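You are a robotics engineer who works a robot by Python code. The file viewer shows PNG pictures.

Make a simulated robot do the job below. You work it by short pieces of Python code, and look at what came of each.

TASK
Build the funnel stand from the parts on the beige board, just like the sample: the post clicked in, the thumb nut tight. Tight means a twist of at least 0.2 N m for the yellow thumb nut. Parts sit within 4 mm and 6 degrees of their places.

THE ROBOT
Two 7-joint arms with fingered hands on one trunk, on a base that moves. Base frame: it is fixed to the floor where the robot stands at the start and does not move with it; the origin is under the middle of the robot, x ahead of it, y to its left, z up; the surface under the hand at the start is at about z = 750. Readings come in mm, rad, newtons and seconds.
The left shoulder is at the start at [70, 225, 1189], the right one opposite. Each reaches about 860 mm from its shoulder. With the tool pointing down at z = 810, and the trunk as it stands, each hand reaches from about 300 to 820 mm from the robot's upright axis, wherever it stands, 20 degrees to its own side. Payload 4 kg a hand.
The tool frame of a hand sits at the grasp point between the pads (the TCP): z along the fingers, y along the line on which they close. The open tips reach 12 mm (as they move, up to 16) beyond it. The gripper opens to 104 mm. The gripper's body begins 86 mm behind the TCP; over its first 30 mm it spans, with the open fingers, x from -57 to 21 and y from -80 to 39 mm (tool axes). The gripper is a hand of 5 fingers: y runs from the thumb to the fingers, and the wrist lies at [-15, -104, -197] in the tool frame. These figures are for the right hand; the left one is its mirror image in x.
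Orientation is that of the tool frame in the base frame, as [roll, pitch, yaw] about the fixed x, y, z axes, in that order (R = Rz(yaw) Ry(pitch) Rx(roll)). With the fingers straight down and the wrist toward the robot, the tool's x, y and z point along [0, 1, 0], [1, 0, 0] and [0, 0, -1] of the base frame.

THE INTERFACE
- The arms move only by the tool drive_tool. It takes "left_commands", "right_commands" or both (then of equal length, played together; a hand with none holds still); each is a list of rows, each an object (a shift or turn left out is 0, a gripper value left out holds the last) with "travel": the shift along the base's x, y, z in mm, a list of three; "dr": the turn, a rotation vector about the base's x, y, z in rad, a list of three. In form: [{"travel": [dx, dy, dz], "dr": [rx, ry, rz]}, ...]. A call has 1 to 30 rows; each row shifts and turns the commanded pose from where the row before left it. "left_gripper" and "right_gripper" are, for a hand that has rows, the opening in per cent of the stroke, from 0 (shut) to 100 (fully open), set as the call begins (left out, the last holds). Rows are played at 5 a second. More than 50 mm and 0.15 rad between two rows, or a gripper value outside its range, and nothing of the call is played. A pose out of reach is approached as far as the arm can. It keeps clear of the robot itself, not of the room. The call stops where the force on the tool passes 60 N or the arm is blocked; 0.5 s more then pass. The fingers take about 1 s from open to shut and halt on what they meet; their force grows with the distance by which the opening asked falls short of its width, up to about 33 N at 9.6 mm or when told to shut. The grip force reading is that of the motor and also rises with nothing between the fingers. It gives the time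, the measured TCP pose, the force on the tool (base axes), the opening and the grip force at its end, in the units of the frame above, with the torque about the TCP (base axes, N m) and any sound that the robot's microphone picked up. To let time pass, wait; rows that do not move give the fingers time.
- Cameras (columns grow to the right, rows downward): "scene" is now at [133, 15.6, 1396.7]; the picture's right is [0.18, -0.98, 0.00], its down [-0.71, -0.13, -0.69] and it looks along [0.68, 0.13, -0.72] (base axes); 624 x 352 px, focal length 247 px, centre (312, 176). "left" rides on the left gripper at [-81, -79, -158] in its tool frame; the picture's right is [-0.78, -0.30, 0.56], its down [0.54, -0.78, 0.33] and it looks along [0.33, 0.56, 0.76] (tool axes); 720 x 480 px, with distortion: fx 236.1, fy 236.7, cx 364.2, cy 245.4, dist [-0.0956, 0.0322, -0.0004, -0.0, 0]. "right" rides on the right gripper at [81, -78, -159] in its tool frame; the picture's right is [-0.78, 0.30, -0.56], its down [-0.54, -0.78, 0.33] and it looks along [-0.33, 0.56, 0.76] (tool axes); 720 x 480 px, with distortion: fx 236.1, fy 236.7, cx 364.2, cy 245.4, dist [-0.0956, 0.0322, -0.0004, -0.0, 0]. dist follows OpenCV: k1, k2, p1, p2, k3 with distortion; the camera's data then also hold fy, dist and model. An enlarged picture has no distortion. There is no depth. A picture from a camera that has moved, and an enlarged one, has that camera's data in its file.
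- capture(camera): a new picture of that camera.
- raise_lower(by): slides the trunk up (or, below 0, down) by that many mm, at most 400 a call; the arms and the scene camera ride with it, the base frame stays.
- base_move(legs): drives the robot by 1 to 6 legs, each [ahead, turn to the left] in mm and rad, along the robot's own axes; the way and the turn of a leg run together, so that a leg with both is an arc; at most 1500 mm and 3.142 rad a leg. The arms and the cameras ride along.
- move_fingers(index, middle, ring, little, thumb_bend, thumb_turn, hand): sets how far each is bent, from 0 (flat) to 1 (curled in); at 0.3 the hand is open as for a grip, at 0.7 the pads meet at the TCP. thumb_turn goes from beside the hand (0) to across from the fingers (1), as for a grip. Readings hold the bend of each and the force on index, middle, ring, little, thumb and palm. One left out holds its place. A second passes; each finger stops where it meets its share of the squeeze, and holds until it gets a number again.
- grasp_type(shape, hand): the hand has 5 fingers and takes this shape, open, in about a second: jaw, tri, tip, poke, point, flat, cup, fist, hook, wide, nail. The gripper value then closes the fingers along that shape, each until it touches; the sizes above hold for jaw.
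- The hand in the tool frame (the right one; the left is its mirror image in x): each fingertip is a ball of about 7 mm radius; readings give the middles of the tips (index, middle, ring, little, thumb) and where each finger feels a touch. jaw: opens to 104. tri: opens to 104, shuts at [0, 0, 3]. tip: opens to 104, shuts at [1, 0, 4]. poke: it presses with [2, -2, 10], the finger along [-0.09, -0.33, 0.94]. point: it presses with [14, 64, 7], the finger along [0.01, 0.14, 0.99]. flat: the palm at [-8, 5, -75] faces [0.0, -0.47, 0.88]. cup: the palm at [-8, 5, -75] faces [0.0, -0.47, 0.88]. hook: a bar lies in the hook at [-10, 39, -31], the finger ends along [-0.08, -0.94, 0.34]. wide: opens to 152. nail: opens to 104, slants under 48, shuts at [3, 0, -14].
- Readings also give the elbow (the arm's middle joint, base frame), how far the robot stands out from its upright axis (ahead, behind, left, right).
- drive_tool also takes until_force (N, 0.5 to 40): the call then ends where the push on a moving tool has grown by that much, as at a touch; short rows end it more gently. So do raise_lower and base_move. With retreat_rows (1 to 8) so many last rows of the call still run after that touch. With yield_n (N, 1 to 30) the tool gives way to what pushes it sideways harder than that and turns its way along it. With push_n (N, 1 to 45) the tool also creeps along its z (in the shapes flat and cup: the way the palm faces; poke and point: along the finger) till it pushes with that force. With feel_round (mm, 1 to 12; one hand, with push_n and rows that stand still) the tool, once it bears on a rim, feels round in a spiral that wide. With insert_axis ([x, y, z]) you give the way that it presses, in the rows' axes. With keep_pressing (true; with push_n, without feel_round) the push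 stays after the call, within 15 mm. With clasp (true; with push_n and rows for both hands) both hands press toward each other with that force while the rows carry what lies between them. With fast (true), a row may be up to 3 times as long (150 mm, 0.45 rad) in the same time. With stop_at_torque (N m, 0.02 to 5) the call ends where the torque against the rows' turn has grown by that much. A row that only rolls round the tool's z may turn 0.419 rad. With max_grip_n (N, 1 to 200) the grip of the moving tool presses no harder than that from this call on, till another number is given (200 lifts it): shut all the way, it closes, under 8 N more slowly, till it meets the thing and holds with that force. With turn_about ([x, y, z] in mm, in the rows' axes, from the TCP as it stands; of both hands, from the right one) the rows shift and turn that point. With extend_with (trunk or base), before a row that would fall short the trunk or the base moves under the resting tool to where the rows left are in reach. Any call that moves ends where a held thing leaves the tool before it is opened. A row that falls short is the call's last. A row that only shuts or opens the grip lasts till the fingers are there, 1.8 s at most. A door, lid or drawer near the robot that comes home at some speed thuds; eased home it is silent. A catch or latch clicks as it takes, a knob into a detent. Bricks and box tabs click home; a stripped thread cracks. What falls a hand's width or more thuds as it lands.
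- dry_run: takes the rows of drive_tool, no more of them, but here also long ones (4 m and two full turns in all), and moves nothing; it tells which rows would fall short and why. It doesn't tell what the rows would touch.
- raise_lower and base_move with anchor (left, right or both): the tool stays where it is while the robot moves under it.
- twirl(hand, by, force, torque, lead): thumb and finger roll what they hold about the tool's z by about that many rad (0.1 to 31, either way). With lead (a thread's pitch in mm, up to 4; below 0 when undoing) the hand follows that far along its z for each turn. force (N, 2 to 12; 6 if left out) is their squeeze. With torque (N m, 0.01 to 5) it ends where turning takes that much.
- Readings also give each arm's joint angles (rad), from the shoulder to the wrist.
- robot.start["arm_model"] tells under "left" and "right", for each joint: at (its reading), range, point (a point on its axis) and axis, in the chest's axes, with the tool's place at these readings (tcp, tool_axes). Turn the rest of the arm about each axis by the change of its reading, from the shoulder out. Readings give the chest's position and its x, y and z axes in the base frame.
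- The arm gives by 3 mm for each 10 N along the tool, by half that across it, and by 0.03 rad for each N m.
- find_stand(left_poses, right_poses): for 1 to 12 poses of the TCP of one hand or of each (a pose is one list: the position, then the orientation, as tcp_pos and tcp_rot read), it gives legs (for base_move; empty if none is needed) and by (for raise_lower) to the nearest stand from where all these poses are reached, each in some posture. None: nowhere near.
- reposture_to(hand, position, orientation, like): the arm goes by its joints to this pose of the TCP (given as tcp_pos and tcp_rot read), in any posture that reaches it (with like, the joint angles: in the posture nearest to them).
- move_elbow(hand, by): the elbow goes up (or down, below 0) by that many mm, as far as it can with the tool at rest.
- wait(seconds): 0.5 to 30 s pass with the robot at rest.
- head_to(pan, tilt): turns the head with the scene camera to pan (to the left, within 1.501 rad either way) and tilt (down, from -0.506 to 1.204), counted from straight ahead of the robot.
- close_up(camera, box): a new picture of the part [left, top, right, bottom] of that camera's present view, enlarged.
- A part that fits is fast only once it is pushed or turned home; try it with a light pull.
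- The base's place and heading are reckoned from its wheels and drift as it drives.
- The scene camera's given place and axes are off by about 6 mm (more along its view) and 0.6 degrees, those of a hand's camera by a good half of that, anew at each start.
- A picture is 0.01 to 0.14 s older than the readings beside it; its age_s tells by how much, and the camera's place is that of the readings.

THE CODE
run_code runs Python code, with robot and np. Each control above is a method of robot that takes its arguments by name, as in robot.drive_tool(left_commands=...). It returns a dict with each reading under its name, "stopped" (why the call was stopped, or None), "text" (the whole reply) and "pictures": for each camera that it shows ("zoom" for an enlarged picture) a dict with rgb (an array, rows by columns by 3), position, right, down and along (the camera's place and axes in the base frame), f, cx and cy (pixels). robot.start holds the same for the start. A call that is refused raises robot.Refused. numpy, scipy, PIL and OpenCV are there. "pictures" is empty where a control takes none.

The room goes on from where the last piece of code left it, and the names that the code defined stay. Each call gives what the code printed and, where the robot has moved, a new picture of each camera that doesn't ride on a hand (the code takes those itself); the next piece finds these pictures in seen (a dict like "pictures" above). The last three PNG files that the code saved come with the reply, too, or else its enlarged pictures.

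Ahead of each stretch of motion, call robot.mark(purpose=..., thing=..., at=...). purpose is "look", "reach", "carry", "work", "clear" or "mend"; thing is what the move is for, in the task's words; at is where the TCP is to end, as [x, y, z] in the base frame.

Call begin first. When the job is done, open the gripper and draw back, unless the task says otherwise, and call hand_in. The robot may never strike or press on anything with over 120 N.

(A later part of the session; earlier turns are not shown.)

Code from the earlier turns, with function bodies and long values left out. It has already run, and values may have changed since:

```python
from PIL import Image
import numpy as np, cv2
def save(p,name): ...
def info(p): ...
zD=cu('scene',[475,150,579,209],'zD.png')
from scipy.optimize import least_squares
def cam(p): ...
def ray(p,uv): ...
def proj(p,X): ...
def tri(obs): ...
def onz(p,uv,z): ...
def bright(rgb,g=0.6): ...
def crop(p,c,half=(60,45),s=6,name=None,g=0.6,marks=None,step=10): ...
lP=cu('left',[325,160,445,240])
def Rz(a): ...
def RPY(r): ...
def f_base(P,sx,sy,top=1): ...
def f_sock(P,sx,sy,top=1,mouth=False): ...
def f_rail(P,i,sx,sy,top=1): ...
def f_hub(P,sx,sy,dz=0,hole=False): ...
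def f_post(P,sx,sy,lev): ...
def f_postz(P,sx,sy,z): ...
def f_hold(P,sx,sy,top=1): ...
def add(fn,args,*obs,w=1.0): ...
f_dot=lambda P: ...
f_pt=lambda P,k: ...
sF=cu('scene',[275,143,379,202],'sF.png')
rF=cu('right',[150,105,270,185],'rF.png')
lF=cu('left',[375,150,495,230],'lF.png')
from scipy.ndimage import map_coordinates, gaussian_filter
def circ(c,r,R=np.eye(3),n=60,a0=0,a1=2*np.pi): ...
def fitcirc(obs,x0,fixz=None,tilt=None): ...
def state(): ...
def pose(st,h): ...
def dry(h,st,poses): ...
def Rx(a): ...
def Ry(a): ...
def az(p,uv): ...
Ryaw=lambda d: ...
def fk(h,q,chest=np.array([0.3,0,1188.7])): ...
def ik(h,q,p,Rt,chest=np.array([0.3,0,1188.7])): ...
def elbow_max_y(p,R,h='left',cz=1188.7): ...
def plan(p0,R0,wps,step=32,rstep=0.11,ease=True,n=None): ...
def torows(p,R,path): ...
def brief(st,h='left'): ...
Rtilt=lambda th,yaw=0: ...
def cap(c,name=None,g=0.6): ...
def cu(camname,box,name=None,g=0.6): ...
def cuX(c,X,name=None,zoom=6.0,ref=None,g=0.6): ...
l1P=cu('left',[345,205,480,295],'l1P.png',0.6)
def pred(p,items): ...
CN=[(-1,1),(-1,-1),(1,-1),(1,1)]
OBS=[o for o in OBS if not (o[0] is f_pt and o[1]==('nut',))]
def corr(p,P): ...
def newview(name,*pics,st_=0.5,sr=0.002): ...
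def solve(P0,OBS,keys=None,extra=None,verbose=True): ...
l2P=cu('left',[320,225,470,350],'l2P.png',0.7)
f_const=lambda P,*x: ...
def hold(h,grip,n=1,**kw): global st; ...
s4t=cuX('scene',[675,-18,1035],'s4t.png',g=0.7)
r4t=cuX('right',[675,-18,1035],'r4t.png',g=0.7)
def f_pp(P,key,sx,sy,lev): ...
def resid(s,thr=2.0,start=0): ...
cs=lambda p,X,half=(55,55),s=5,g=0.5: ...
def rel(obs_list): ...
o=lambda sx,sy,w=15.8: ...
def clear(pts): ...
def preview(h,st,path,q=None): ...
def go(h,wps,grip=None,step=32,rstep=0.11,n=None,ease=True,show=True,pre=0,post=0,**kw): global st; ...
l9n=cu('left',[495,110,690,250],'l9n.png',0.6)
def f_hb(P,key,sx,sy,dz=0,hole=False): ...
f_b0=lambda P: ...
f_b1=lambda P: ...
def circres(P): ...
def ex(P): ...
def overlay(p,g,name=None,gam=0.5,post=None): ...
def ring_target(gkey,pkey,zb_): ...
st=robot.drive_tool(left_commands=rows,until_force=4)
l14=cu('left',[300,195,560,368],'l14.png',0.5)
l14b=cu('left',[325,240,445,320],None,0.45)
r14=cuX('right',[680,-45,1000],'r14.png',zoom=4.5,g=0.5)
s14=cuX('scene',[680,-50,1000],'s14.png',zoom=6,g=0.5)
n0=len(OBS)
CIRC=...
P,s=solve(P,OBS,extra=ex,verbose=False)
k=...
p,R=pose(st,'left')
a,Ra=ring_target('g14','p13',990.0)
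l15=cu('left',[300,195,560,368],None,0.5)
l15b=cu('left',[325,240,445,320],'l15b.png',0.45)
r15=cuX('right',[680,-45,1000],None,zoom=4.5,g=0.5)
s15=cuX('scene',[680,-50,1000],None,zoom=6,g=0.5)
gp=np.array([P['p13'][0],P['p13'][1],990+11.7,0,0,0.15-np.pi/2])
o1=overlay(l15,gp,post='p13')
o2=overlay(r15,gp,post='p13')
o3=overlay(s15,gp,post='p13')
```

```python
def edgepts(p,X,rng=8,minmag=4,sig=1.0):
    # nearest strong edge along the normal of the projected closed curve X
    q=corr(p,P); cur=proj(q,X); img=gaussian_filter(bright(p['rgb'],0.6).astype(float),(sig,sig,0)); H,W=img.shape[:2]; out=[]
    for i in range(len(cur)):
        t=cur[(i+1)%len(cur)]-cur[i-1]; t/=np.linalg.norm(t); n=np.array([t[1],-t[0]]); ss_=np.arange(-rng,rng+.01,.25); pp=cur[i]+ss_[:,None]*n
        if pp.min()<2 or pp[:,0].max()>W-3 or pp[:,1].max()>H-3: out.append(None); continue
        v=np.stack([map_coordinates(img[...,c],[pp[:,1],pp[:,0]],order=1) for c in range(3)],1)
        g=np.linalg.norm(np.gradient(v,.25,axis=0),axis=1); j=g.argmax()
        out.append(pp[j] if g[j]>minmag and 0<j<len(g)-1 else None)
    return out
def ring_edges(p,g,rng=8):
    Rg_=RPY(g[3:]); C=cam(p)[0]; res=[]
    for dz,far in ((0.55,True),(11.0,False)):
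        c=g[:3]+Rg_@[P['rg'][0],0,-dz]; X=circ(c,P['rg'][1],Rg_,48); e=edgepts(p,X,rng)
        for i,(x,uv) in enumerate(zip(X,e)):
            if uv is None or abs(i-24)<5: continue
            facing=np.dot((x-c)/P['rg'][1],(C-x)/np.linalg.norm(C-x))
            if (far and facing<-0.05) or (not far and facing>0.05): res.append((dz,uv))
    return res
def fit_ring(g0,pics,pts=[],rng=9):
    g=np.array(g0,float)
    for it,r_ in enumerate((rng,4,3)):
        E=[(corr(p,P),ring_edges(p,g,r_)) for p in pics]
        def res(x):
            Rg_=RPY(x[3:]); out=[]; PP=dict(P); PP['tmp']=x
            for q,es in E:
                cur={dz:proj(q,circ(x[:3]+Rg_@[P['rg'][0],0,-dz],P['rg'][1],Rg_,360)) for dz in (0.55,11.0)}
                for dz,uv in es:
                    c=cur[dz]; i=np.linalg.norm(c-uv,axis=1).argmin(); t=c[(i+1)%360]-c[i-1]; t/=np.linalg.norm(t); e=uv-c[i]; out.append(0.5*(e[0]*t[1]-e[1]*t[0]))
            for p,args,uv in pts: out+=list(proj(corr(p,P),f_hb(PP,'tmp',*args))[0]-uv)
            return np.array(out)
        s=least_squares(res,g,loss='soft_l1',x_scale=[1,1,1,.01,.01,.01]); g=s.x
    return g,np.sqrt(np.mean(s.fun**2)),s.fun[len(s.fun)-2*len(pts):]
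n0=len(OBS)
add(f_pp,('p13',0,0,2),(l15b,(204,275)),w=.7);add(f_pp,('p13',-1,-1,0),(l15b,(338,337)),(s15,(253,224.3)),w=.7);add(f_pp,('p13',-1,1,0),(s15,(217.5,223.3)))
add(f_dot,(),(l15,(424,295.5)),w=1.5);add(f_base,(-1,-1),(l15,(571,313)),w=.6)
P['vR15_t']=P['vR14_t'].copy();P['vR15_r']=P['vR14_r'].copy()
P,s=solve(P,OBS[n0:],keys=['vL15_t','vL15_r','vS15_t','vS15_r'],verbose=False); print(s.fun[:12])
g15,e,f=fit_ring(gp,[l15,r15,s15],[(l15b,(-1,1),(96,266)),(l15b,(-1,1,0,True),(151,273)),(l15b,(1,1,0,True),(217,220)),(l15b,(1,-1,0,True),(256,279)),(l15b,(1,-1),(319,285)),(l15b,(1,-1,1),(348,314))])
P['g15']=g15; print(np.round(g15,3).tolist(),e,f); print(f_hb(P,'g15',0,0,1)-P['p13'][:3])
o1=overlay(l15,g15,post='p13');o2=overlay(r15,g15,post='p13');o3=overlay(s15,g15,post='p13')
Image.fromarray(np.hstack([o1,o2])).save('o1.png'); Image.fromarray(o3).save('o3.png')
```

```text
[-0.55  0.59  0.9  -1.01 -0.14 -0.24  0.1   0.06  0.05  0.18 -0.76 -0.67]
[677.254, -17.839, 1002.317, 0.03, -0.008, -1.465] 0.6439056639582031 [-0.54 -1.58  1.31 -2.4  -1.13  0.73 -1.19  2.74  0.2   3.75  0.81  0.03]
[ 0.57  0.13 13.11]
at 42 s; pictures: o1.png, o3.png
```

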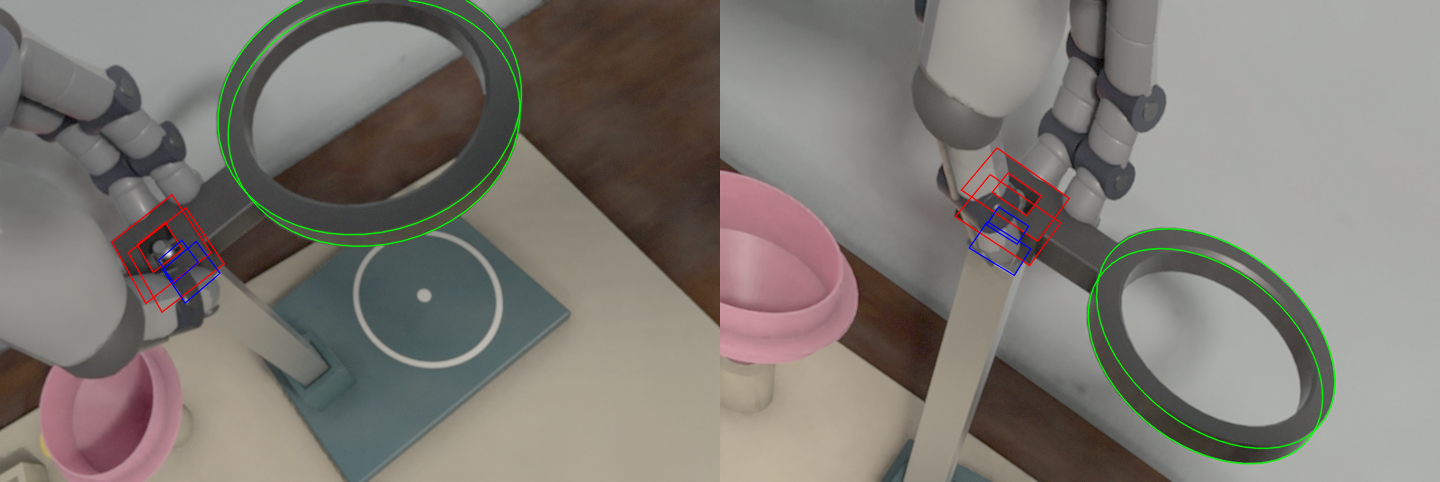

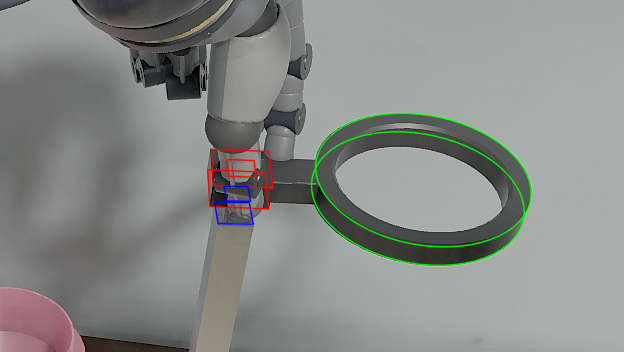

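```python
p,R=pose(st,'left'); z15=p[2]
a,Ra=ring_target('g15','p13',989.6); print(p,a)
rows=torows(p,R,[(a,Ra)])+[{'travel':[0,0,-1.5]}]*2+[{'travel':[0,0,-3]}]*4
st=robot.drive_tool(left_commands=rows,until_force=4); brief(st); print('went',z15-st['left_tcp_pos'][2])
l16=cu('left',[300,195,560,368],None,0.5); l16b=cu('left',[325,240,445,320],'l16b.png',0.45)
r16=cuX('right',[680,-45,1000],None,zoom=4.5,g=0.5)
s16=cuX('scene',[680,-50,1000],None,zoom=6,g=0.5)
for pp,v in ((l16,'vL15'),(l16b,'vL15'),(r16,'vR15'),(s16,'vS15')): pp['view']=v
gs=np.array([P['p13'][0],P['p13'][1],P['p13'][2]+11.7,0,0,0.15-np.pi/2])
o1=overlay(l16,gs,post='p13');o2=overlay(r16,gs,post='p13');o3=overlay(s16,gs,post='p13')
Image.fromarray(np.hstack([o1,o2])).save('o1.png'); Image.fromarray(o3).save('o3.png')
```

```text
[ 679.1  -22.6 1001.1] [679.06 -22.69 999.98]
t 44.4 stopped stopped in row 7 (left hand): the force on the tool changed by as much as was asked; the commanded pose now lies on the row's line, as far along as the tool got
  tcp_pos [678.9, -23.0, 987.0]
  tcp_rot [3.108, 0.188, 1.484]
  force [0.3, 0.4, 0.3]
  ft_torque [0.02, -0.05, -0.03]
  gripper_width 16.4
  gripper_force 29.7
  finger forces [19.0, 11.3, 0.1, 0.1, 26.4, 0.0]
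  fingertips [[-9.8, 13.1, 3.3], [9.4, 13.0, 3.2], [25.3, -3.9, -66.6], [36.9, -4.8, -70.9], [-0.4, -19.8, 3.6]]
  joint angles [1.602, 0.26, -1.658, 1.283, 1.101, -1.0, 1.171]
  elbow [395.1, 291.8, 1196.9]
  out [733.0, 270.0, 360.0, 549.0] chest [-0.2, 0.3, 1186.5] base [-0.1, 1.5, -0.003]
  >> left joints allow a turn about the tool's z of: [1.571, -1.222]
  >> stopped in row 7 (left hand): the force on the tool changed by as much as was asked; the commanded pose now lies on the row's line, as far along as the tool got
went 14.100000000000023
at 44 s; pictures: scene, l16b.png, o1.png, o3.png
```

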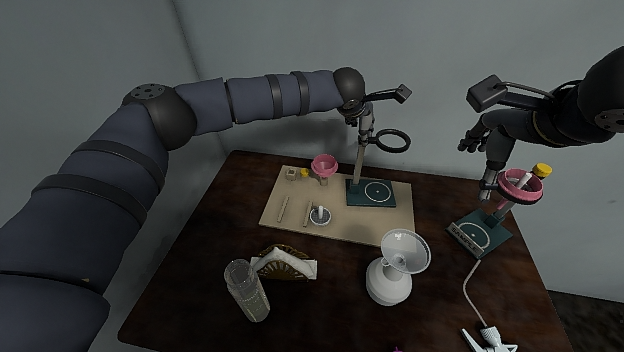

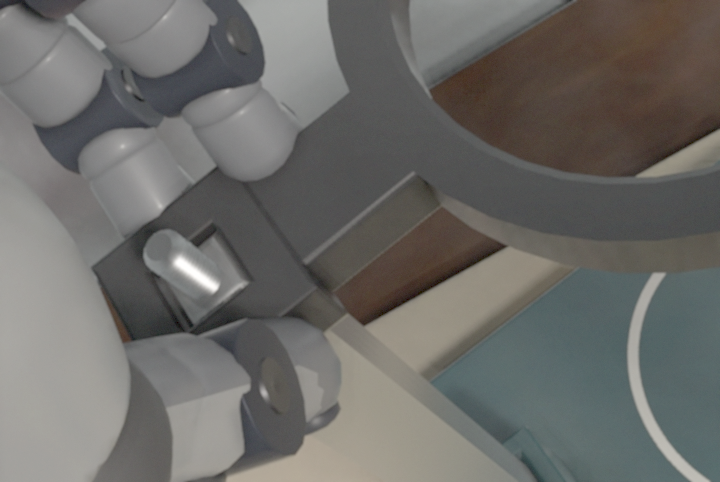

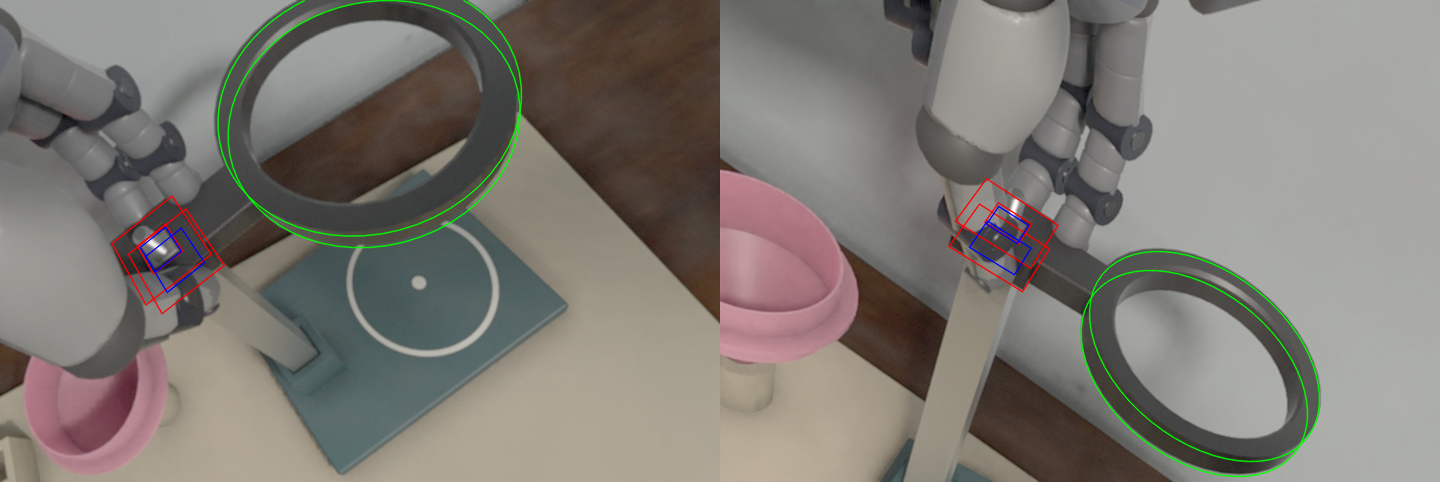

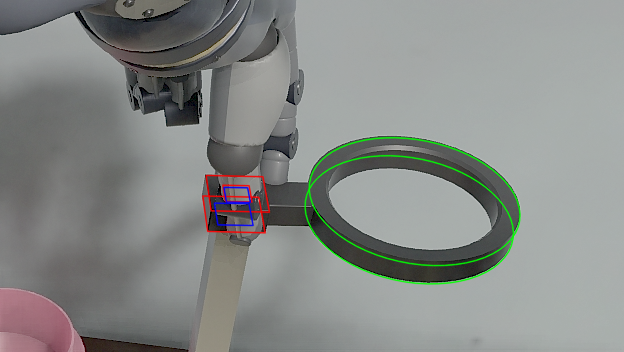

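```python
p,R=pose(st,'left'); back=p+[0,12,42]
robot.mark(purpose='clear',thing='ring',at=back.tolist())
go('left',[(p+[0,2,20],R),(back,R)],grip=45,pre=1,n=3,ease=False,show=False); print(st['stopped'],st['left_tcp_pos'],st['left_force'])
robot.mark(purpose='reach',thing='thumb nut',at=[733,158,772])
st=robot.grasp_type(shape='tip',hand='left'); brief(st)
r17=cuX('right',[680,-45,995],'r17.png',zoom=4.5,g=0.5); s17=cuX('scene',[680,-50,995],'s17.png',zoom=6,g=0.5); l17=cuX('left',[677,-18,995],'l17.png',zoom=6,g=0.6)
```

```text
None [677.3, -11.7, 1029.4] [-0.3, -0.6, 0.0]
t 47.4 stopped None
  tcp_pos [677.5, -11.5, 1029.5]
  tcp_rot [3.109, 0.188, 1.484]
  force [0.1, -0.3, -0.3]
  ft_torque [0.02, 0.02, 0.02]
  gripper_width 93.0
  gripper_force 0.1
  finger forces [0.1, 0.0, 0.0, 0.0, 0.1, 0.0]
  fingertips [[-1.2, 58.6, 2.1], [9.2, -3.7, -45.2], [25.0, -6.8, -54.4], [36.8, -8.0, -61.6], [-0.4, -59.5, 2.1]]
  joint angles [1.656, 0.293, -1.609, 1.306, 1.159, -1.061, 1.121]
  elbow [389.7, 303.8, 1212.7]
  out [746.0, 270.0, 369.0, 549.0] chest [0.2, 0.2, 1186.5] base [-0.1, 1.5, -0.003]
at 48 s; pictures: scene, r17.png, s17.png, l17.png
```

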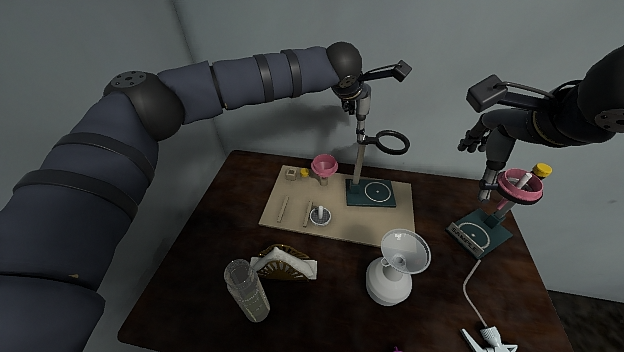

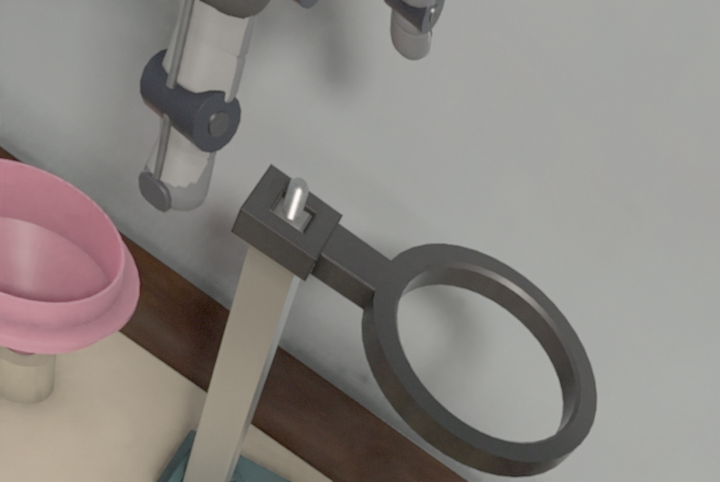

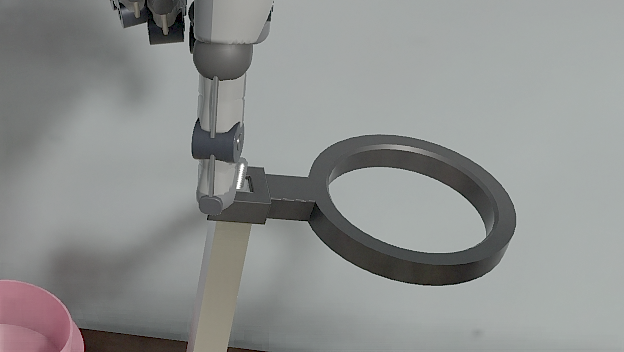

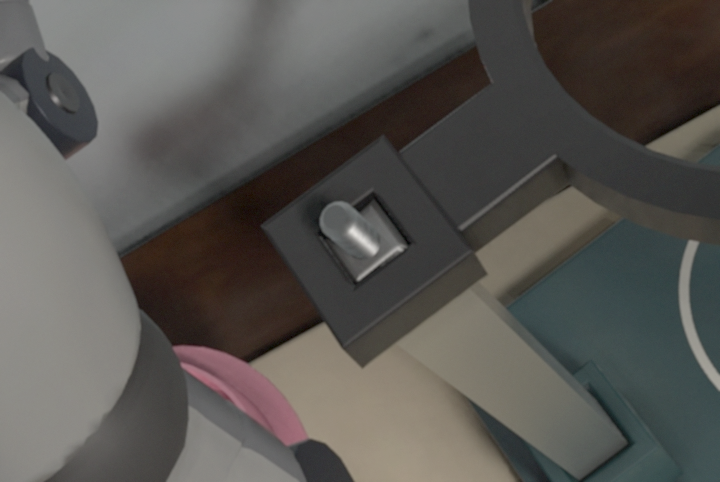

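```python
def ymask(p):
    h=cv2.cvtColor(p['rgb'],cv2.COLOR_RGB2HSV); m=((h[...,0]>15)&(h[...,0]<35)&(h[...,1]>140)&(h[...,2]>40)).astype(np.uint8)
    m=cv2.morphologyEx(m,cv2.MORPH_OPEN,np.ones((3,3),np.uint8)); n,lab,stt,_=cv2.connectedComponentsWithStats(m)
    i=1+stt[1:,4].argmax(); return np.argwhere(lab==i)[:,::-1].astype(float)
def nutpts(c,r,h,ch,R=np.eye(3),cb=0.0):
    c=np.array(c); u=R[:,2]
    return np.vstack([circ(c,r-cb,R,48),circ(c+u*cb,r,R,48),circ(c+u*(h-ch),r,R,48),circ(c+u*h,r-ch,R,48)])
D=np.stack([np.cos(np.linspace(0,2*np.pi,24,endpoint=False)),np.sin(np.linspace(0,2*np.pi,24,endpoint=False))],1)
views=[l9n,l1P,lF,sF,lP]
sup=[(ymask(p)@D.T).max(0)+0.5 for p in views]; qs=[corr(p,P) for p in views]
zb=P['zb'][0]; print(zb)
def res(x): return np.concatenate([((proj(q,nutpts([x[0],x[1],zb],x[2],x[3],x[4]))@D.T).max(0)-s_)*w for q,s_,w in zip(qs,sup,[.4,1,1,1,1])])
s_=least_squares(res,[733,158,15.5,15,1.5],loss='soft_l1'); NUT=s_.x; print(NUT,np.round(s_.fun.reshape(5,-1).std(1),2))
outs=[]
for p,q in zip(views,qs):
    img=np.ascontiguousarray(bright(p['rgb'],0.7)); X=nutpts([NUT[0],NUT[1],zb],*NUT[2:])
    c=proj(q,[NUT[0],NUT[1],zb+8])[0]; hf=int(np.ptp(proj(q,X)[:,0])*0.7)
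    M=np.array([[150/hf,0,150-c[0]*150/hf],[0,150/hf,150-c[1]*150/hf]]); im=cv2.warpAffine(img,M,(300,300),flags=cv2.INTER_CUBIC); im2=im.copy()
    for i in (0,2,3): cv2.polylines(im2,[np.round((proj(q,X[48*i:48*i+48])@M[:,:2].T+M[:,2])*16).astype(np.int32)],True,(255,0,0),1,cv2.LINE_AA,4)
    outs.append(np.vstack([im,im2]))
Image.fromarray(np.hstack(outs)).save('c1.png')
Image.fromarray(np.hstack([crop(r4t,(395,175),(30,45),8,g=0.9),crop(s4t,(324,135),(20,30),12,g=0.9),crop(zD,(400,125),(75,60),6,g=0.7)])).save('c2.png')
```

```text
760.6020945099068
[730.21 159.83  14.75  17.23  -1.2 ] [2.21 1.09 1.36 1.28 1.41]
at 48 s; pictures: c1.png, c2.png
```

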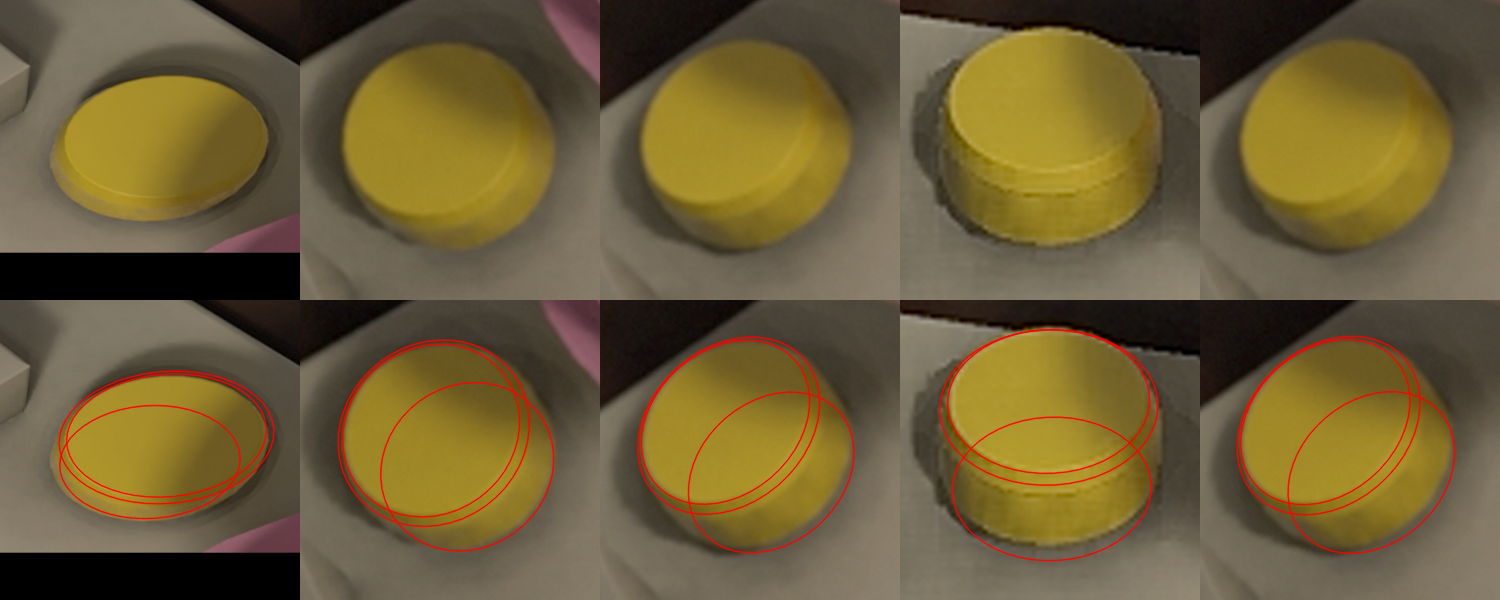

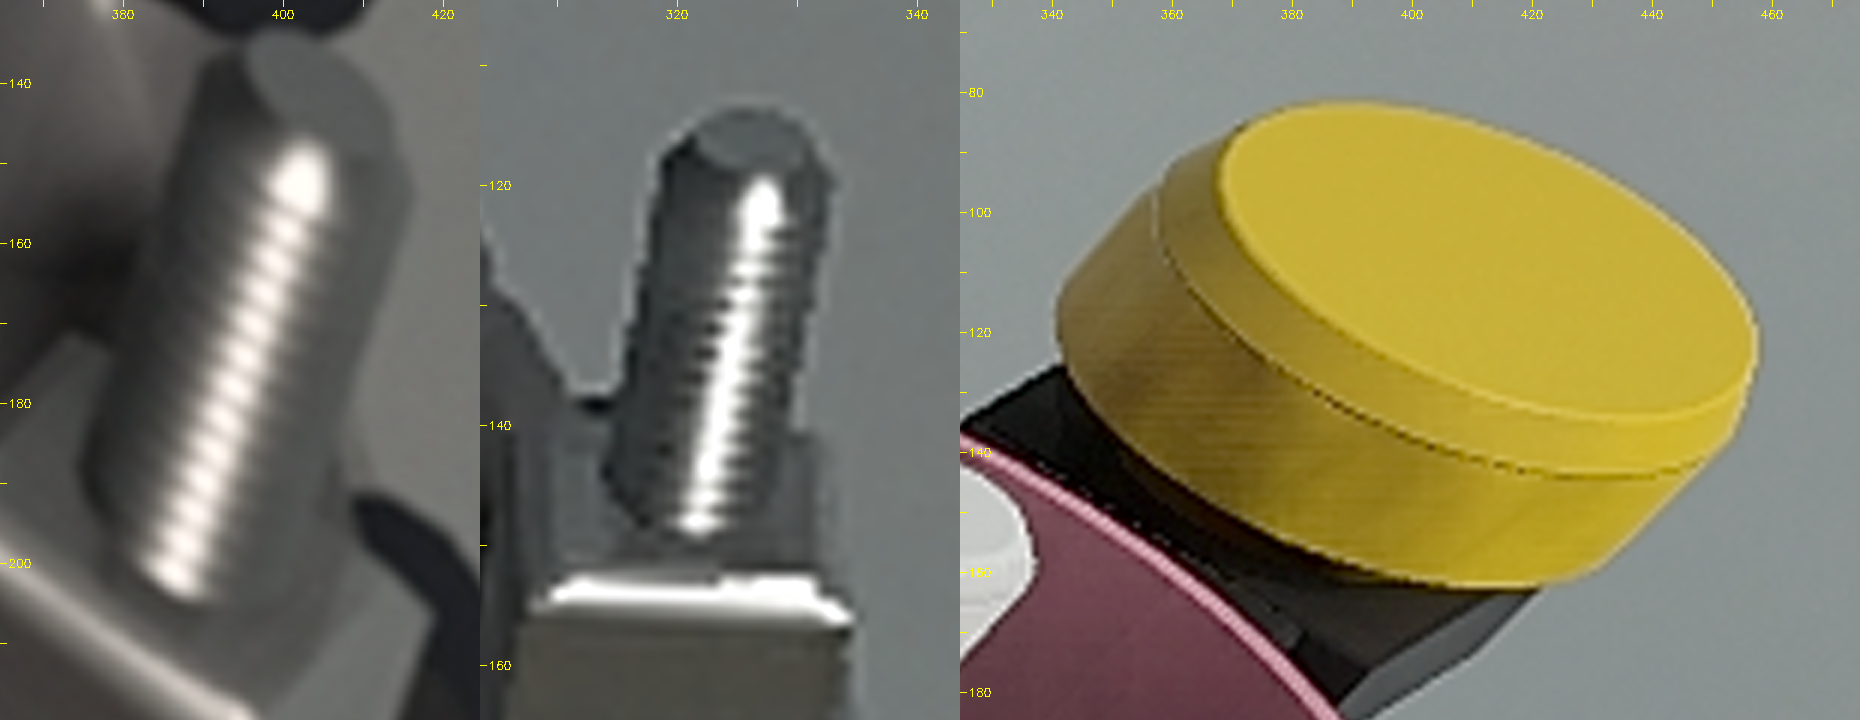

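```python
def ymask(p,smin=170,vmin=60):
    h=cv2.cvtColor(p['rgb'],cv2.COLOR_RGB2HSV); m=((h[...,0]>15)&(h[...,0]<35)&(h[...,1]>smin)&(h[...,2]>vmin)).astype(np.uint8)
    m=cv2.morphologyEx(m,cv2.MORPH_OPEN,np.ones((3,3),np.uint8)); n,lab,stt,_=cv2.connectedComponentsWithStats(m)
    i=1+stt[1:,4].argmax(); return np.argwhere(lab==i)[:,::-1].astype(float)
print('top',fitcirc([(l9n,[(369,345),(490,415),(615,335),(505,266)]),(l1P,[(341,290),(380,247),(413,278),(372,318)]),(sF,[(178,151),(154,169),(203,173),(178,186)]),(lF,[(190,326),(156,366),(222,352),(188,387)])],[730,160,776,14.5]))
print('bot',fitcirc([(l9n,[(351,372),(465,443),(380,420)]),(l1P,[(428,290),(392,332)]),(sF,[(178,204.5)]),(lF,[(195,404),(236,360)])],[730,160,761,15.5]))
print('bot z',fitcirc([(l9n,[(351,372),(465,443),(380,420)]),(l1P,[(428,290),(392,332)]),(sF,[(178,204.5)]),(lF,[(195,404),(236,360)])],[730,160,761,15.5],fixz=zb))
print('rim',fitcirc([(sF,[(298,70),(231,115),(365,120),(298,165)]),(rF,[(295,69),(202,125),(475,205),(380,262)]),(lF,[(330,94),(201,215),(398,160),(275,275)]),(l1P,[(555,44),(420,165),(668,150),(530,259)]),(l2P,[(570,209),(493,290),(698,330),(625,392)])],[704,86,860,36]))
print('flange',fitcirc([(sF,[(217,135),(378,138)]),(rF,[(178,160),(495,235)]),(lF,[(436,180),(200,245)]),(l1P,[(696,160),(413,190)])],[704,86,845,43]))
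```

```text
top (array([729.9 , 159.53, 778.96,  14.8 ]), np.float64(0.86))
bot (array([729.11, 159.53, 766.42,  16.12]), np.float64(0.34))
bot z (array([730.76, 160.54, 761.  ,  16.19]), np.float64(2.49))
rim (array([702.49,  86.31, 860.56,  36.48]), np.float64(2.55))
flange (array([702.1 ,  85.91, 846.32,  43.15]), np.float64(0.61))
at 48 s; pictures: none, as the robot has not moved
```

```python
p,R=pose(st,'left')
Rn=Ryaw(0); Gn=np.array([729.6,159.6,771.5+3.3])
wps=[([698,70,1005],Rtilt(6,-3)),([724,150,915],Rn),(Gn+[0,0,45],Rn)]
pl=plan(p,R,wps,step=34); q=preview('left',st,pl)
robot.mark(purpose='reach',thing='thumb nut',at=Gn.tolist())
go('left',wps,grip=55,step=34)
L18=cap('left','L18.png'); l18=cu('left',[310,220,490,340],'l18.png',0.6)
s18=cuX('scene',[730,160,790],'s18.png',g=0.6)
```

```text
[ 680.   -1. 1028.] elb [ 389.  307. 1213.] wr [ 575.   57. 1217.] q [ 1.66  0.31 -1.61  1.31  1.17 -1.06  1.1 ] clr [180, 281] err 0.0
[ 685.   22. 1024.] elb [ 387.  317. 1212.] wr [ 582.   75. 1214.] q [ 1.65  0.34 -1.62  1.3   1.18 -1.07  1.06] clr [181, 290] err 0.0
[ 692.   50. 1014.] elb [ 383.  328. 1209.] wr [ 590.   96. 1208.] q [ 1.65  0.38 -1.63  1.29  1.19 -1.06  1.01] clr [181, 298] err 0.0
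[ 699.   74. 1003.] elb [ 381.  337. 1205.] wr [ 597.  114. 1197.] q [ 1.63  0.41 -1.64  1.27  1.18 -1.06  0.98] clr [181, 304] err 0.0
[707.  99. 986.] elb [ 378.  344. 1199.] wr [ 603.  131. 1182.] q [ 1.62  0.43 -1.66  1.25  1.17 -1.04  0.95] clr [179, 306] err 0.0
[714. 122. 964.] elb [ 377.  349. 1190.] wr [ 610.  146. 1160.] q [ 1.59  0.44 -1.69  1.23  1.14 -1.01  0.94] clr [175, 305] err 0.0
[720. 141. 939.] elb [ 376.  350. 1179.] wr [ 616.  158. 1136.] q [ 1.55  0.45 -1.71  1.19  1.11 -0.98  0.93] clr [169, 302] err 0.0
[724. 150. 913.] elb [ 376.  349. 1166.] wr [ 620.  165. 1110.] q [ 1.51  0.44 -1.73  1.15  1.09 -0.93  0.92] clr [162, 296] err 0.0
[727. 155. 885.] elb [ 376.  346. 1152.] wr [ 622.  170. 1083.] q [ 1.47  0.43 -1.74  1.11  1.07 -0.88  0.92] clr [152, 289] err 0.0
[729. 158. 855.] elb [ 376.  340. 1137.] wr [ 624.  173. 1053.] q [ 1.42  0.41 -1.75  1.06  1.04 -0.83  0.92] clr [141, 282] err 0.0
[730. 159. 831.] elb [ 376.  334. 1124.] wr [ 625.  174. 1029.] q [ 1.38  0.39 -1.76  1.01  1.03 -0.79  0.92] clr [130, 276] err 0.0
[730. 160. 820.] elb [ 376.  330. 1118.] wr [ 625.  175. 1017.] q [ 1.36  0.38 -1.76  0.99  1.02 -0.77  0.93] clr [124, 273] err 0.0
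t 50.5 stopped None
  tcp_pos [730.9, 159.4, 818.3]
  tcp_rot [3.141, 0.0, 1.566]
  force [0.2, -0.7, 0.3]
  ft_torque [0.0, -0.07, -0.02]
  gripper_width 56.5
  gripper_force 0.0
  finger forces [0.0, 0.0, 0.0, 0.1, 0.0, 0.1]
  fingertips [[-1.5, 36.0, 3.5], [9.4, -3.7, -46.9], [25.0, -6.8, -54.4], [36.8, -8.0, -61.6], [-0.5, -36.9, 3.3]]
  joint angles [1.346, 0.38, -1.74, 0.974, 1.007, -0.764, 0.911]
  elbow [372.7, 328.5, 1115.1]
  out [787.0, 270.0, 402.0, 549.0] chest [0.4, -1.2, 1189.5] base [-0.1, 1.5, -0.003]
  >> left joints allow a turn about the tool's z of: [0.349, -1.047]
at 51 s; pictures: scene, L18.png, l18.png, s18.png
```

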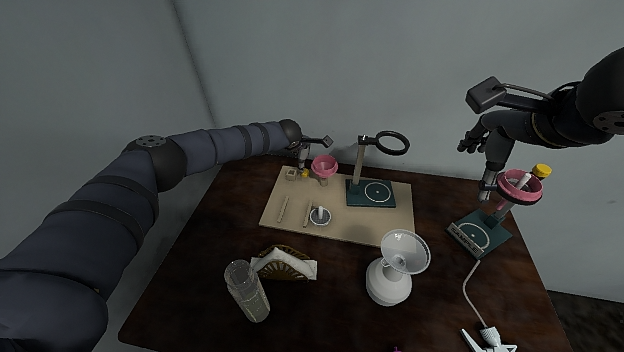

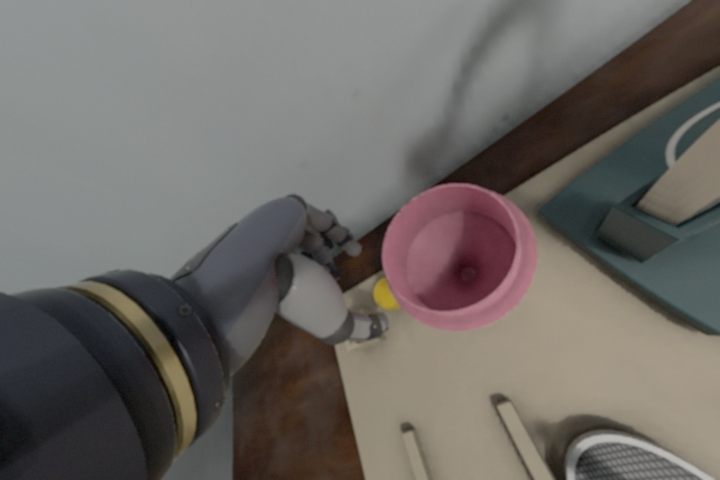

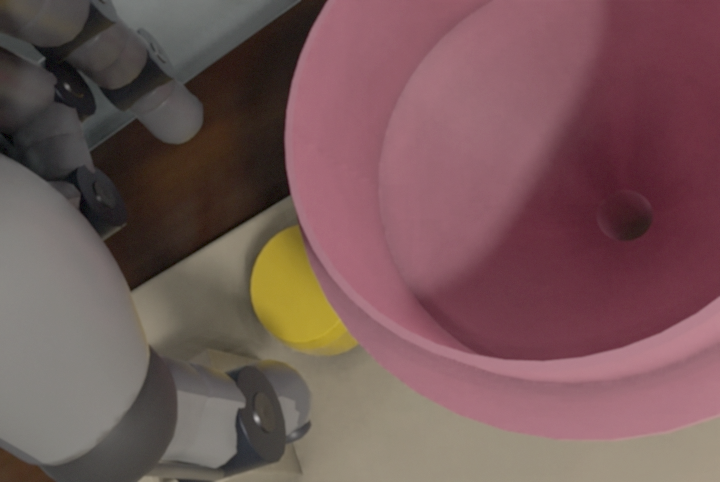

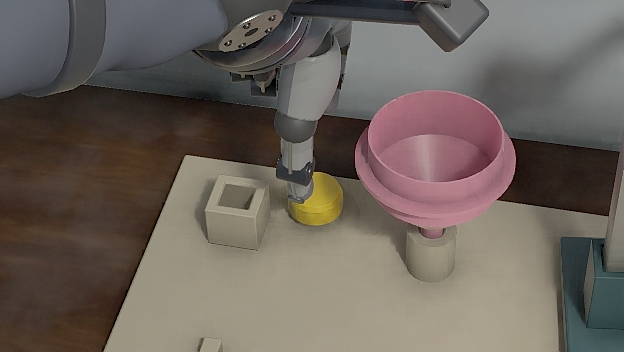

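```python
def ovc(p,curves,name=None,g=0.6,pts=[]):
    q=corr(p,P); img=np.ascontiguousarray(bright(p['rgb'],g))
    for X in curves: cv2.polylines(img,[np.round(proj(q,X)*16).astype(np.int32)],True,(255,0,0),1,cv2.LINE_AA,4)
    for X in pts:
        u=proj(q,X)[0]; r=7*p['f']/np.dot(np.array(X)-q['position'],q['along']); cv2.circle(img,tuple(np.round(u*16).astype(int)),int(r*16),(0,255,0),1,cv2.LINE_AA,4)
    if name: Image.fromarray(img).save(name)
    return img
p,R=pose(st,'left'); FT=p+np.array(st['left_fingertips'])@R.T
cur=[circ([729.8,159.55,779],14.8),circ([729.5,159.55,766.4],16.1),circ([702.4,86.2,860.5],36.4),np.array([f_hold(P,*c) for c in CN])]
ovc(l18,cur,'o1.png',pts=[FT[0],FT[4]]); ovc(s18,cur,'o2.png',pts=[FT[4]]);
```

```text
at 51 s; pictures: o1.png, o2.png
```

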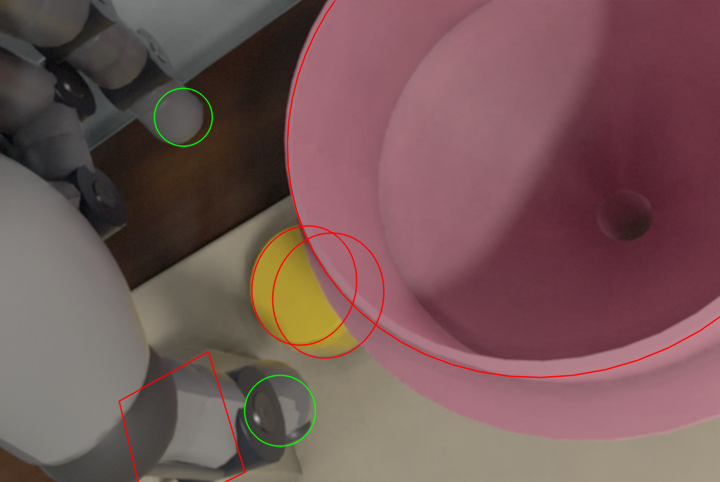

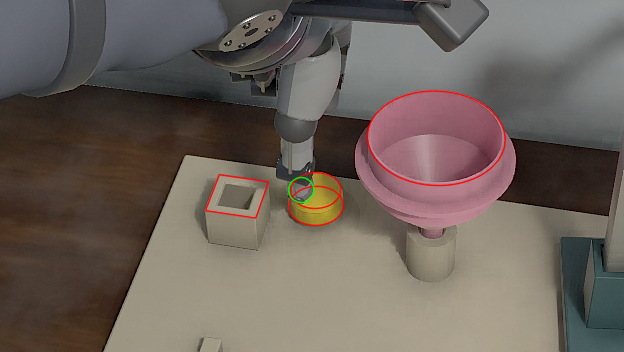

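```python
Gn=np.array([731.8,159.8,771.7+3.3])
go('left',[(Gn,Rn)],step=16,until_force=None,show=False) if False else go('left',[(Gn,Rn)],step=16,show=False)
print(st['left_tcp_pos'],st['left_force'],st['stopped'])
hold('left',0,n=3,max_grip_n=12)
print(st.get('left_touch'))
s19=cuX('scene',[730,160,790],'s19.png',g=0.6); l19=cu('left',[310,220,490,340],'l19.png',0.6)
```

```text
[733.1, 159.6, 777.1] [-0.1, 0.7, -0.9] None
t 54.4 stopped None
  tcp_pos [733.0, 159.5, 777.1]
  tcp_rot [3.142, -0.001, 1.575]
  force [0.4, 0.5, 0.3]
  ft_torque [-0.01, -0.02, -0.02]
  gripper_width 26.8
  gripper_force 12.6
  finger forces [10.6, 0.1, 0.1, 0.0, 10.6, 0.0]
  fingertips [[0.5, 18.6, 4.1], [8.8, -2.7, -55.7], [25.1, -6.5, -63.6], [35.9, -6.4, -68.2], [0.3, -20.4, 3.7]]
  joint angles [1.286, 0.323, -1.773, 0.859, 1.005, -0.684, 0.915]
  elbow [376.1, 312.1, 1094.2]
  out [778.0, 270.0, 384.0, 549.0] chest [0.2, -0.9, 1186.8] base [-0.1, 1.5, -0.003]
  >> left joints allow a turn about the tool's z of: [0.175, -0.873]
[[-0.2, 15.1, 2.9], None, None, None, [-1.0, -14.8, 1.5]]
at 54 s; pictures: scene, s19.png, l19.png
```

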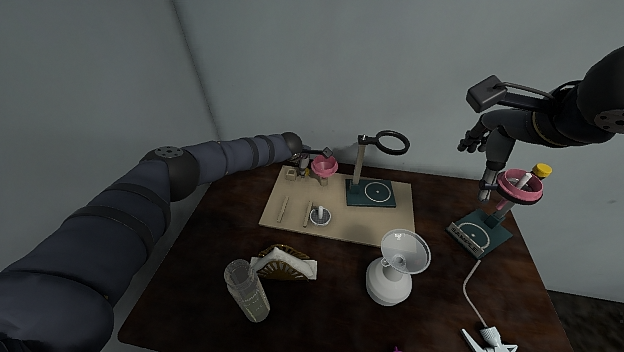

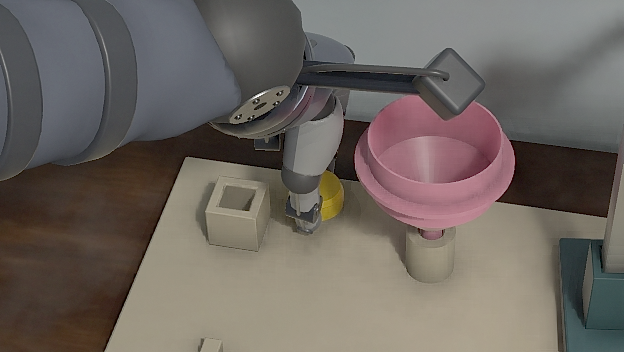

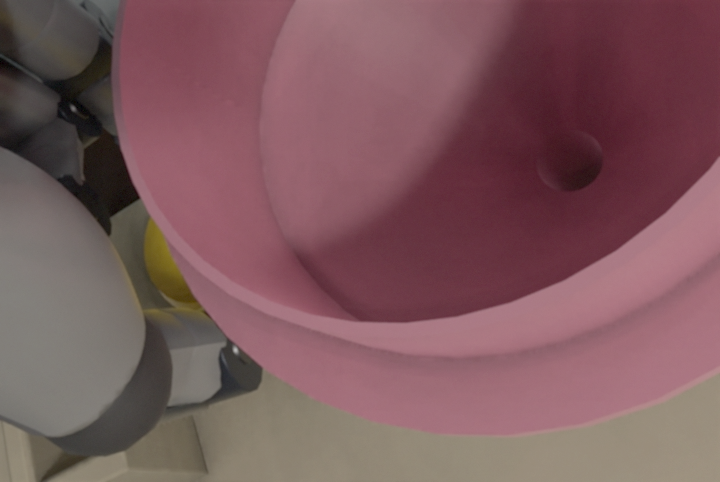

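```python
p,R=pose(st,'left')
Rf=Ryaw(-15); stud=np.array([677.05,-18.0,1002.1])
nut_tool=np.array([0,-0.9,16.5])
tgt=stud+[0,0,6]-Rf@nut_tool
robot.mark(purpose='carry',thing='thumb nut',at=(tgt-[0,0,10]).tolist())
wps=[(p+[0,0,50],R),([726,152,915],R),([708,100,1015],Ryaw(-6)),([686,25,1042],Ryaw(-12)),(tgt,Rf)]
go('left',wps,step=32)
print(st.get('left_touch'))
l20=cu('left',[320,240,440,320],'l20.png',0.55)
r20=cuX('right',[677,-18,1008],'r20.png',zoom=6,g=0.55)
s20=cuX('scene',[677,-30,1005],'s20.png',zoom=6,g=0.55)
```

```text
t 57.8 stopped None
  tcp_pos [675.7, -17.2, 1024.2]
  tcp_rot [-3.139, 0.001, 1.309]
  force [1.1, -0.2, 0.2]
  ft_torque [0.01, 0.0, -0.01]
  gripper_width 26.8
  gripper_force 11.8
  finger forces [10.5, 0.0, 0.0, 0.0, 10.5, 0.0]
  fingertips [[0.5, 18.6, 4.1], [9.2, -2.3, -58.4], [25.2, -4.8, -65.3], [36.5, -6.1, -71.4], [0.3, -20.4, 3.7]]
  joint angles [1.676, 0.213, -1.642, 1.22, 1.213, -1.1, 0.859]
  elbow [394.1, 275.4, 1221.2]
  out [722.0, 270.0, 344.0, 549.0] chest [0.9, -0.0, 1189.7] base [-0.1, 1.5, -0.003]
  >> left joints allow a turn about the tool's z of: [1.222, -1.222]
[[-0.1, 14.8, 2.8], None, None, None, [-0.1, -16.0, 1.8]]
at 58 s; pictures: scene, l20.png, r20.png, s20.png
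```

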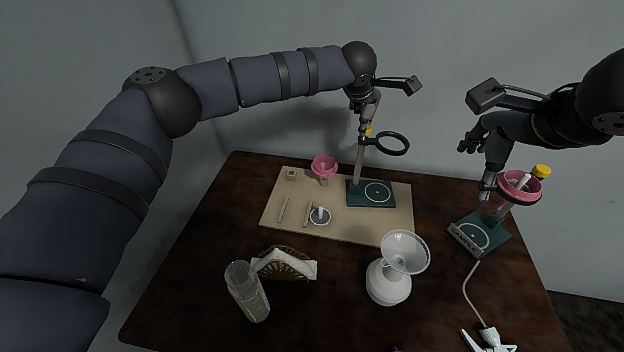

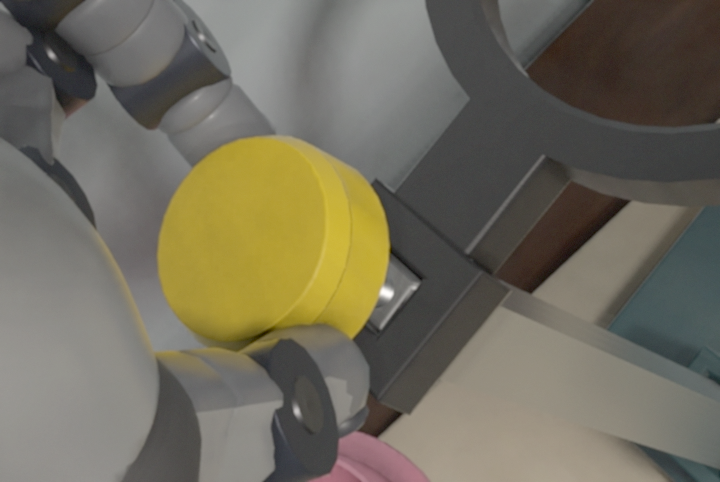

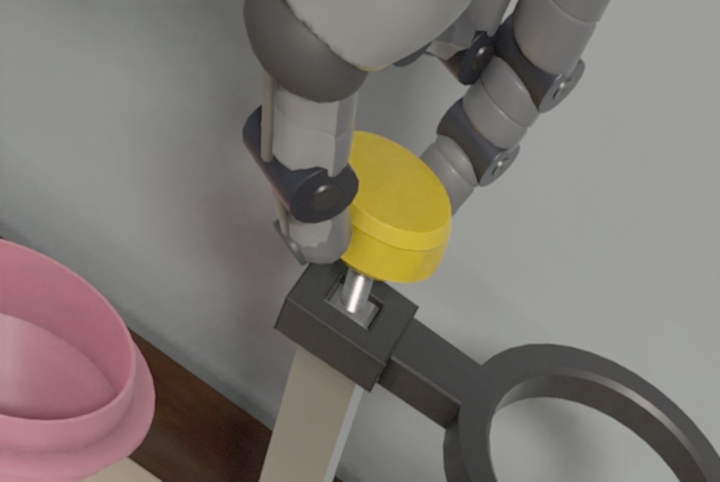

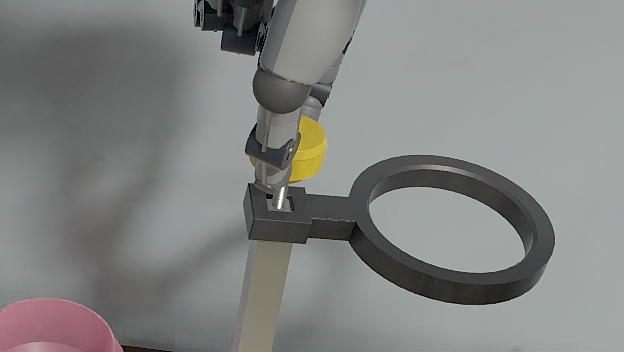

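```python
newview('vL20',l20,st_=1.0); newview('vR20',r20,st_=1.0); newview('vS20',s20,st_=1.0); newview('vL17',l17,st_=1.0); newview('vR17',r17,st_=1.0)
P['gs']=gs.copy(); P['studtip']=np.array([677.05,-18,1002.1]); n0=len(OBS); k='gs'
add(f_hb,(k,1,1),(l20,(377,179)),(r20,(418,306)),(s20,(304,186)),(l17,(385,135)),(r17,(342,215)))
add(f_hb,(k,1,-1),(l20,(481,272)),(r20,(385,360)),(s20,(311,222)),(l17,(472,251)),(r17,(316,260)))
add(f_hb,(k,-1,-1),(l20,(379,399)),(r20,(287,297)),(s20,(252,218)),(l17,(343,347)),(r17,(241,208)))
add(f_hb,(k,-1,1),(s20,(248,183)),(l17,(262,226)),(r17,(272,165)))
add(f_hb,(k,1,-1,1),(l20,(510,289)),(r20,(371,391)),(s20,(306,243)),(l17,(487,272)),(r17,(306,279)))
add(f_hb,(k,-1,-1,1),(l20,(410,414)),(r20,(275,326)),(s20,(248,239)),(l17,(362,367)),(r17,(232,231)))
add(f_pt,('studtip',),(l17,(336,217)),(r17,(299,182)))
CIRC0=CIRC; CIRC=[('gs',r17,[(445,244),(596,390)]),('gs',s20,[(425,155),(554,237),(480,284)]),('gs',r20,[(550,344)])]
vk=[v+t for v in ('vL20','vR20','vS20','vL17','vR17') for t in ('_t','_r')]
P,s=solve(P,OBS[n0:],keys=vk+['gs','studtip'],extra=circres,verbose=False); print(np.round(s.fun[:2*(len(OBS)-n0)],1)); print(np.round(P['gs'],3).tolist(),P['studtip'])
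def cres(q,X,uvs):
    cur=proj(q,X); out=[]; n=len(cur)
    for uv in uvs:
        i=np.linalg.norm(cur-np.array(uv),axis=1).argmin(); t=cur[(i+1)%n]-cur[i-1]; t/=np.linalg.norm(t); e=np.array(uv)-cur[i]; out.append(e[0]*t[1]-e[1]*t[0])
    return out
def nutcurves(x,dims,n=360):
    R_=RPY([x[3],x[4],0]); c=np.array(x[:3]); u=R_[:,2]
    return [circ(c,dims[0],R_,n),circ(c-u*dims[2],dims[1],R_,n),circ(c-u*dims[3],dims[1],R_,n)]
def fit_nut(obs,x0,dims=None):
    free=dims is None
    def res(x):
        d=x[5:] if free else dims; cv=nutcurves(x,d); out=[]
        for p,w,lists in obs:
            q=corr(p,P)
            for X,uvs in zip(cv,lists): out+=[w*e for e in cres(q,X,uvs)]
        return np.array(out)
    s=least_squares(res,list(x0)+([14.8,16.1,3.5,12.6] if free else []),loss='soft_l1',x_scale='jac'); return s.x,np.round(s.fun,1)
x,e=fit_nut([(l20,.6,[[(159,257),(255,138),(325,225),(230,342),(290,305)],[(352,225),(327,305)],[(389,245),(370,315)]]),
 (r20,1,[[(352,131),(450,212),(415,233),(352,200)],[(415,251),(351,227)],[(408,282),(345,262)]]),
 (s20,1,[[(300,115),(326,138),(300,150)],[],[(295,182),(324,165)]])],[676,-17,1027,0,0])
print(np.round(x,3).tolist(),e); N20=x
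a=ovc(l20,nutcurves(x,x[5:],60));b=ovc(r20,nutcurves(x,x[5:],60)); Image.fromarray(np.hstack([a,b])).save('o1.png'); ovc(s20,nutcurves(x,x[5:],60),'o2.png');
```

```text
[-0.6  0.4  0.8 -0.8 -0.3  0.8 -1.1  0.5  0.5 -0.3  1.  -0.5 -0.6  1.8 -0.1  0.4  0.3 -0.7 -0.2 -1.2 -0.7 -0.   0.1 -1.1  1.4  0.1 -0.2 -0.1 -0.1 -0.3 -0.1
 -0.3  0.6 -0.4 -0.5 -0.8  0.2  1.2 -0.6 -0.3 -1.1 -0.2  0.1  1.3 -0.8  1.4  0.3 -1.2  0.2  1.1  0.2 -0.4  0.8 -0.7 -0.3  0.7 -0.4  0.4  1.3  0.5]
[677.354, -18.405, 989.987, 0.0, 0.073, -1.41] [ 677.01  -17.9  1002.6 ]
[678.009, -17.118, 1027.286, -0.024, 0.057, 14.719, 15.709, 5.131, 14.808] [-0.2  0.9 -0.  -0.6  1.7  0.   0.9  0.2  0.1  0.3  0.2 -2.9  0.6  0.2 -1.   0.8 -0.5 -0.6 -2.9  0.2 -0.9 -3.1]
at 58 s; pictures: o1.png, o2.png
```

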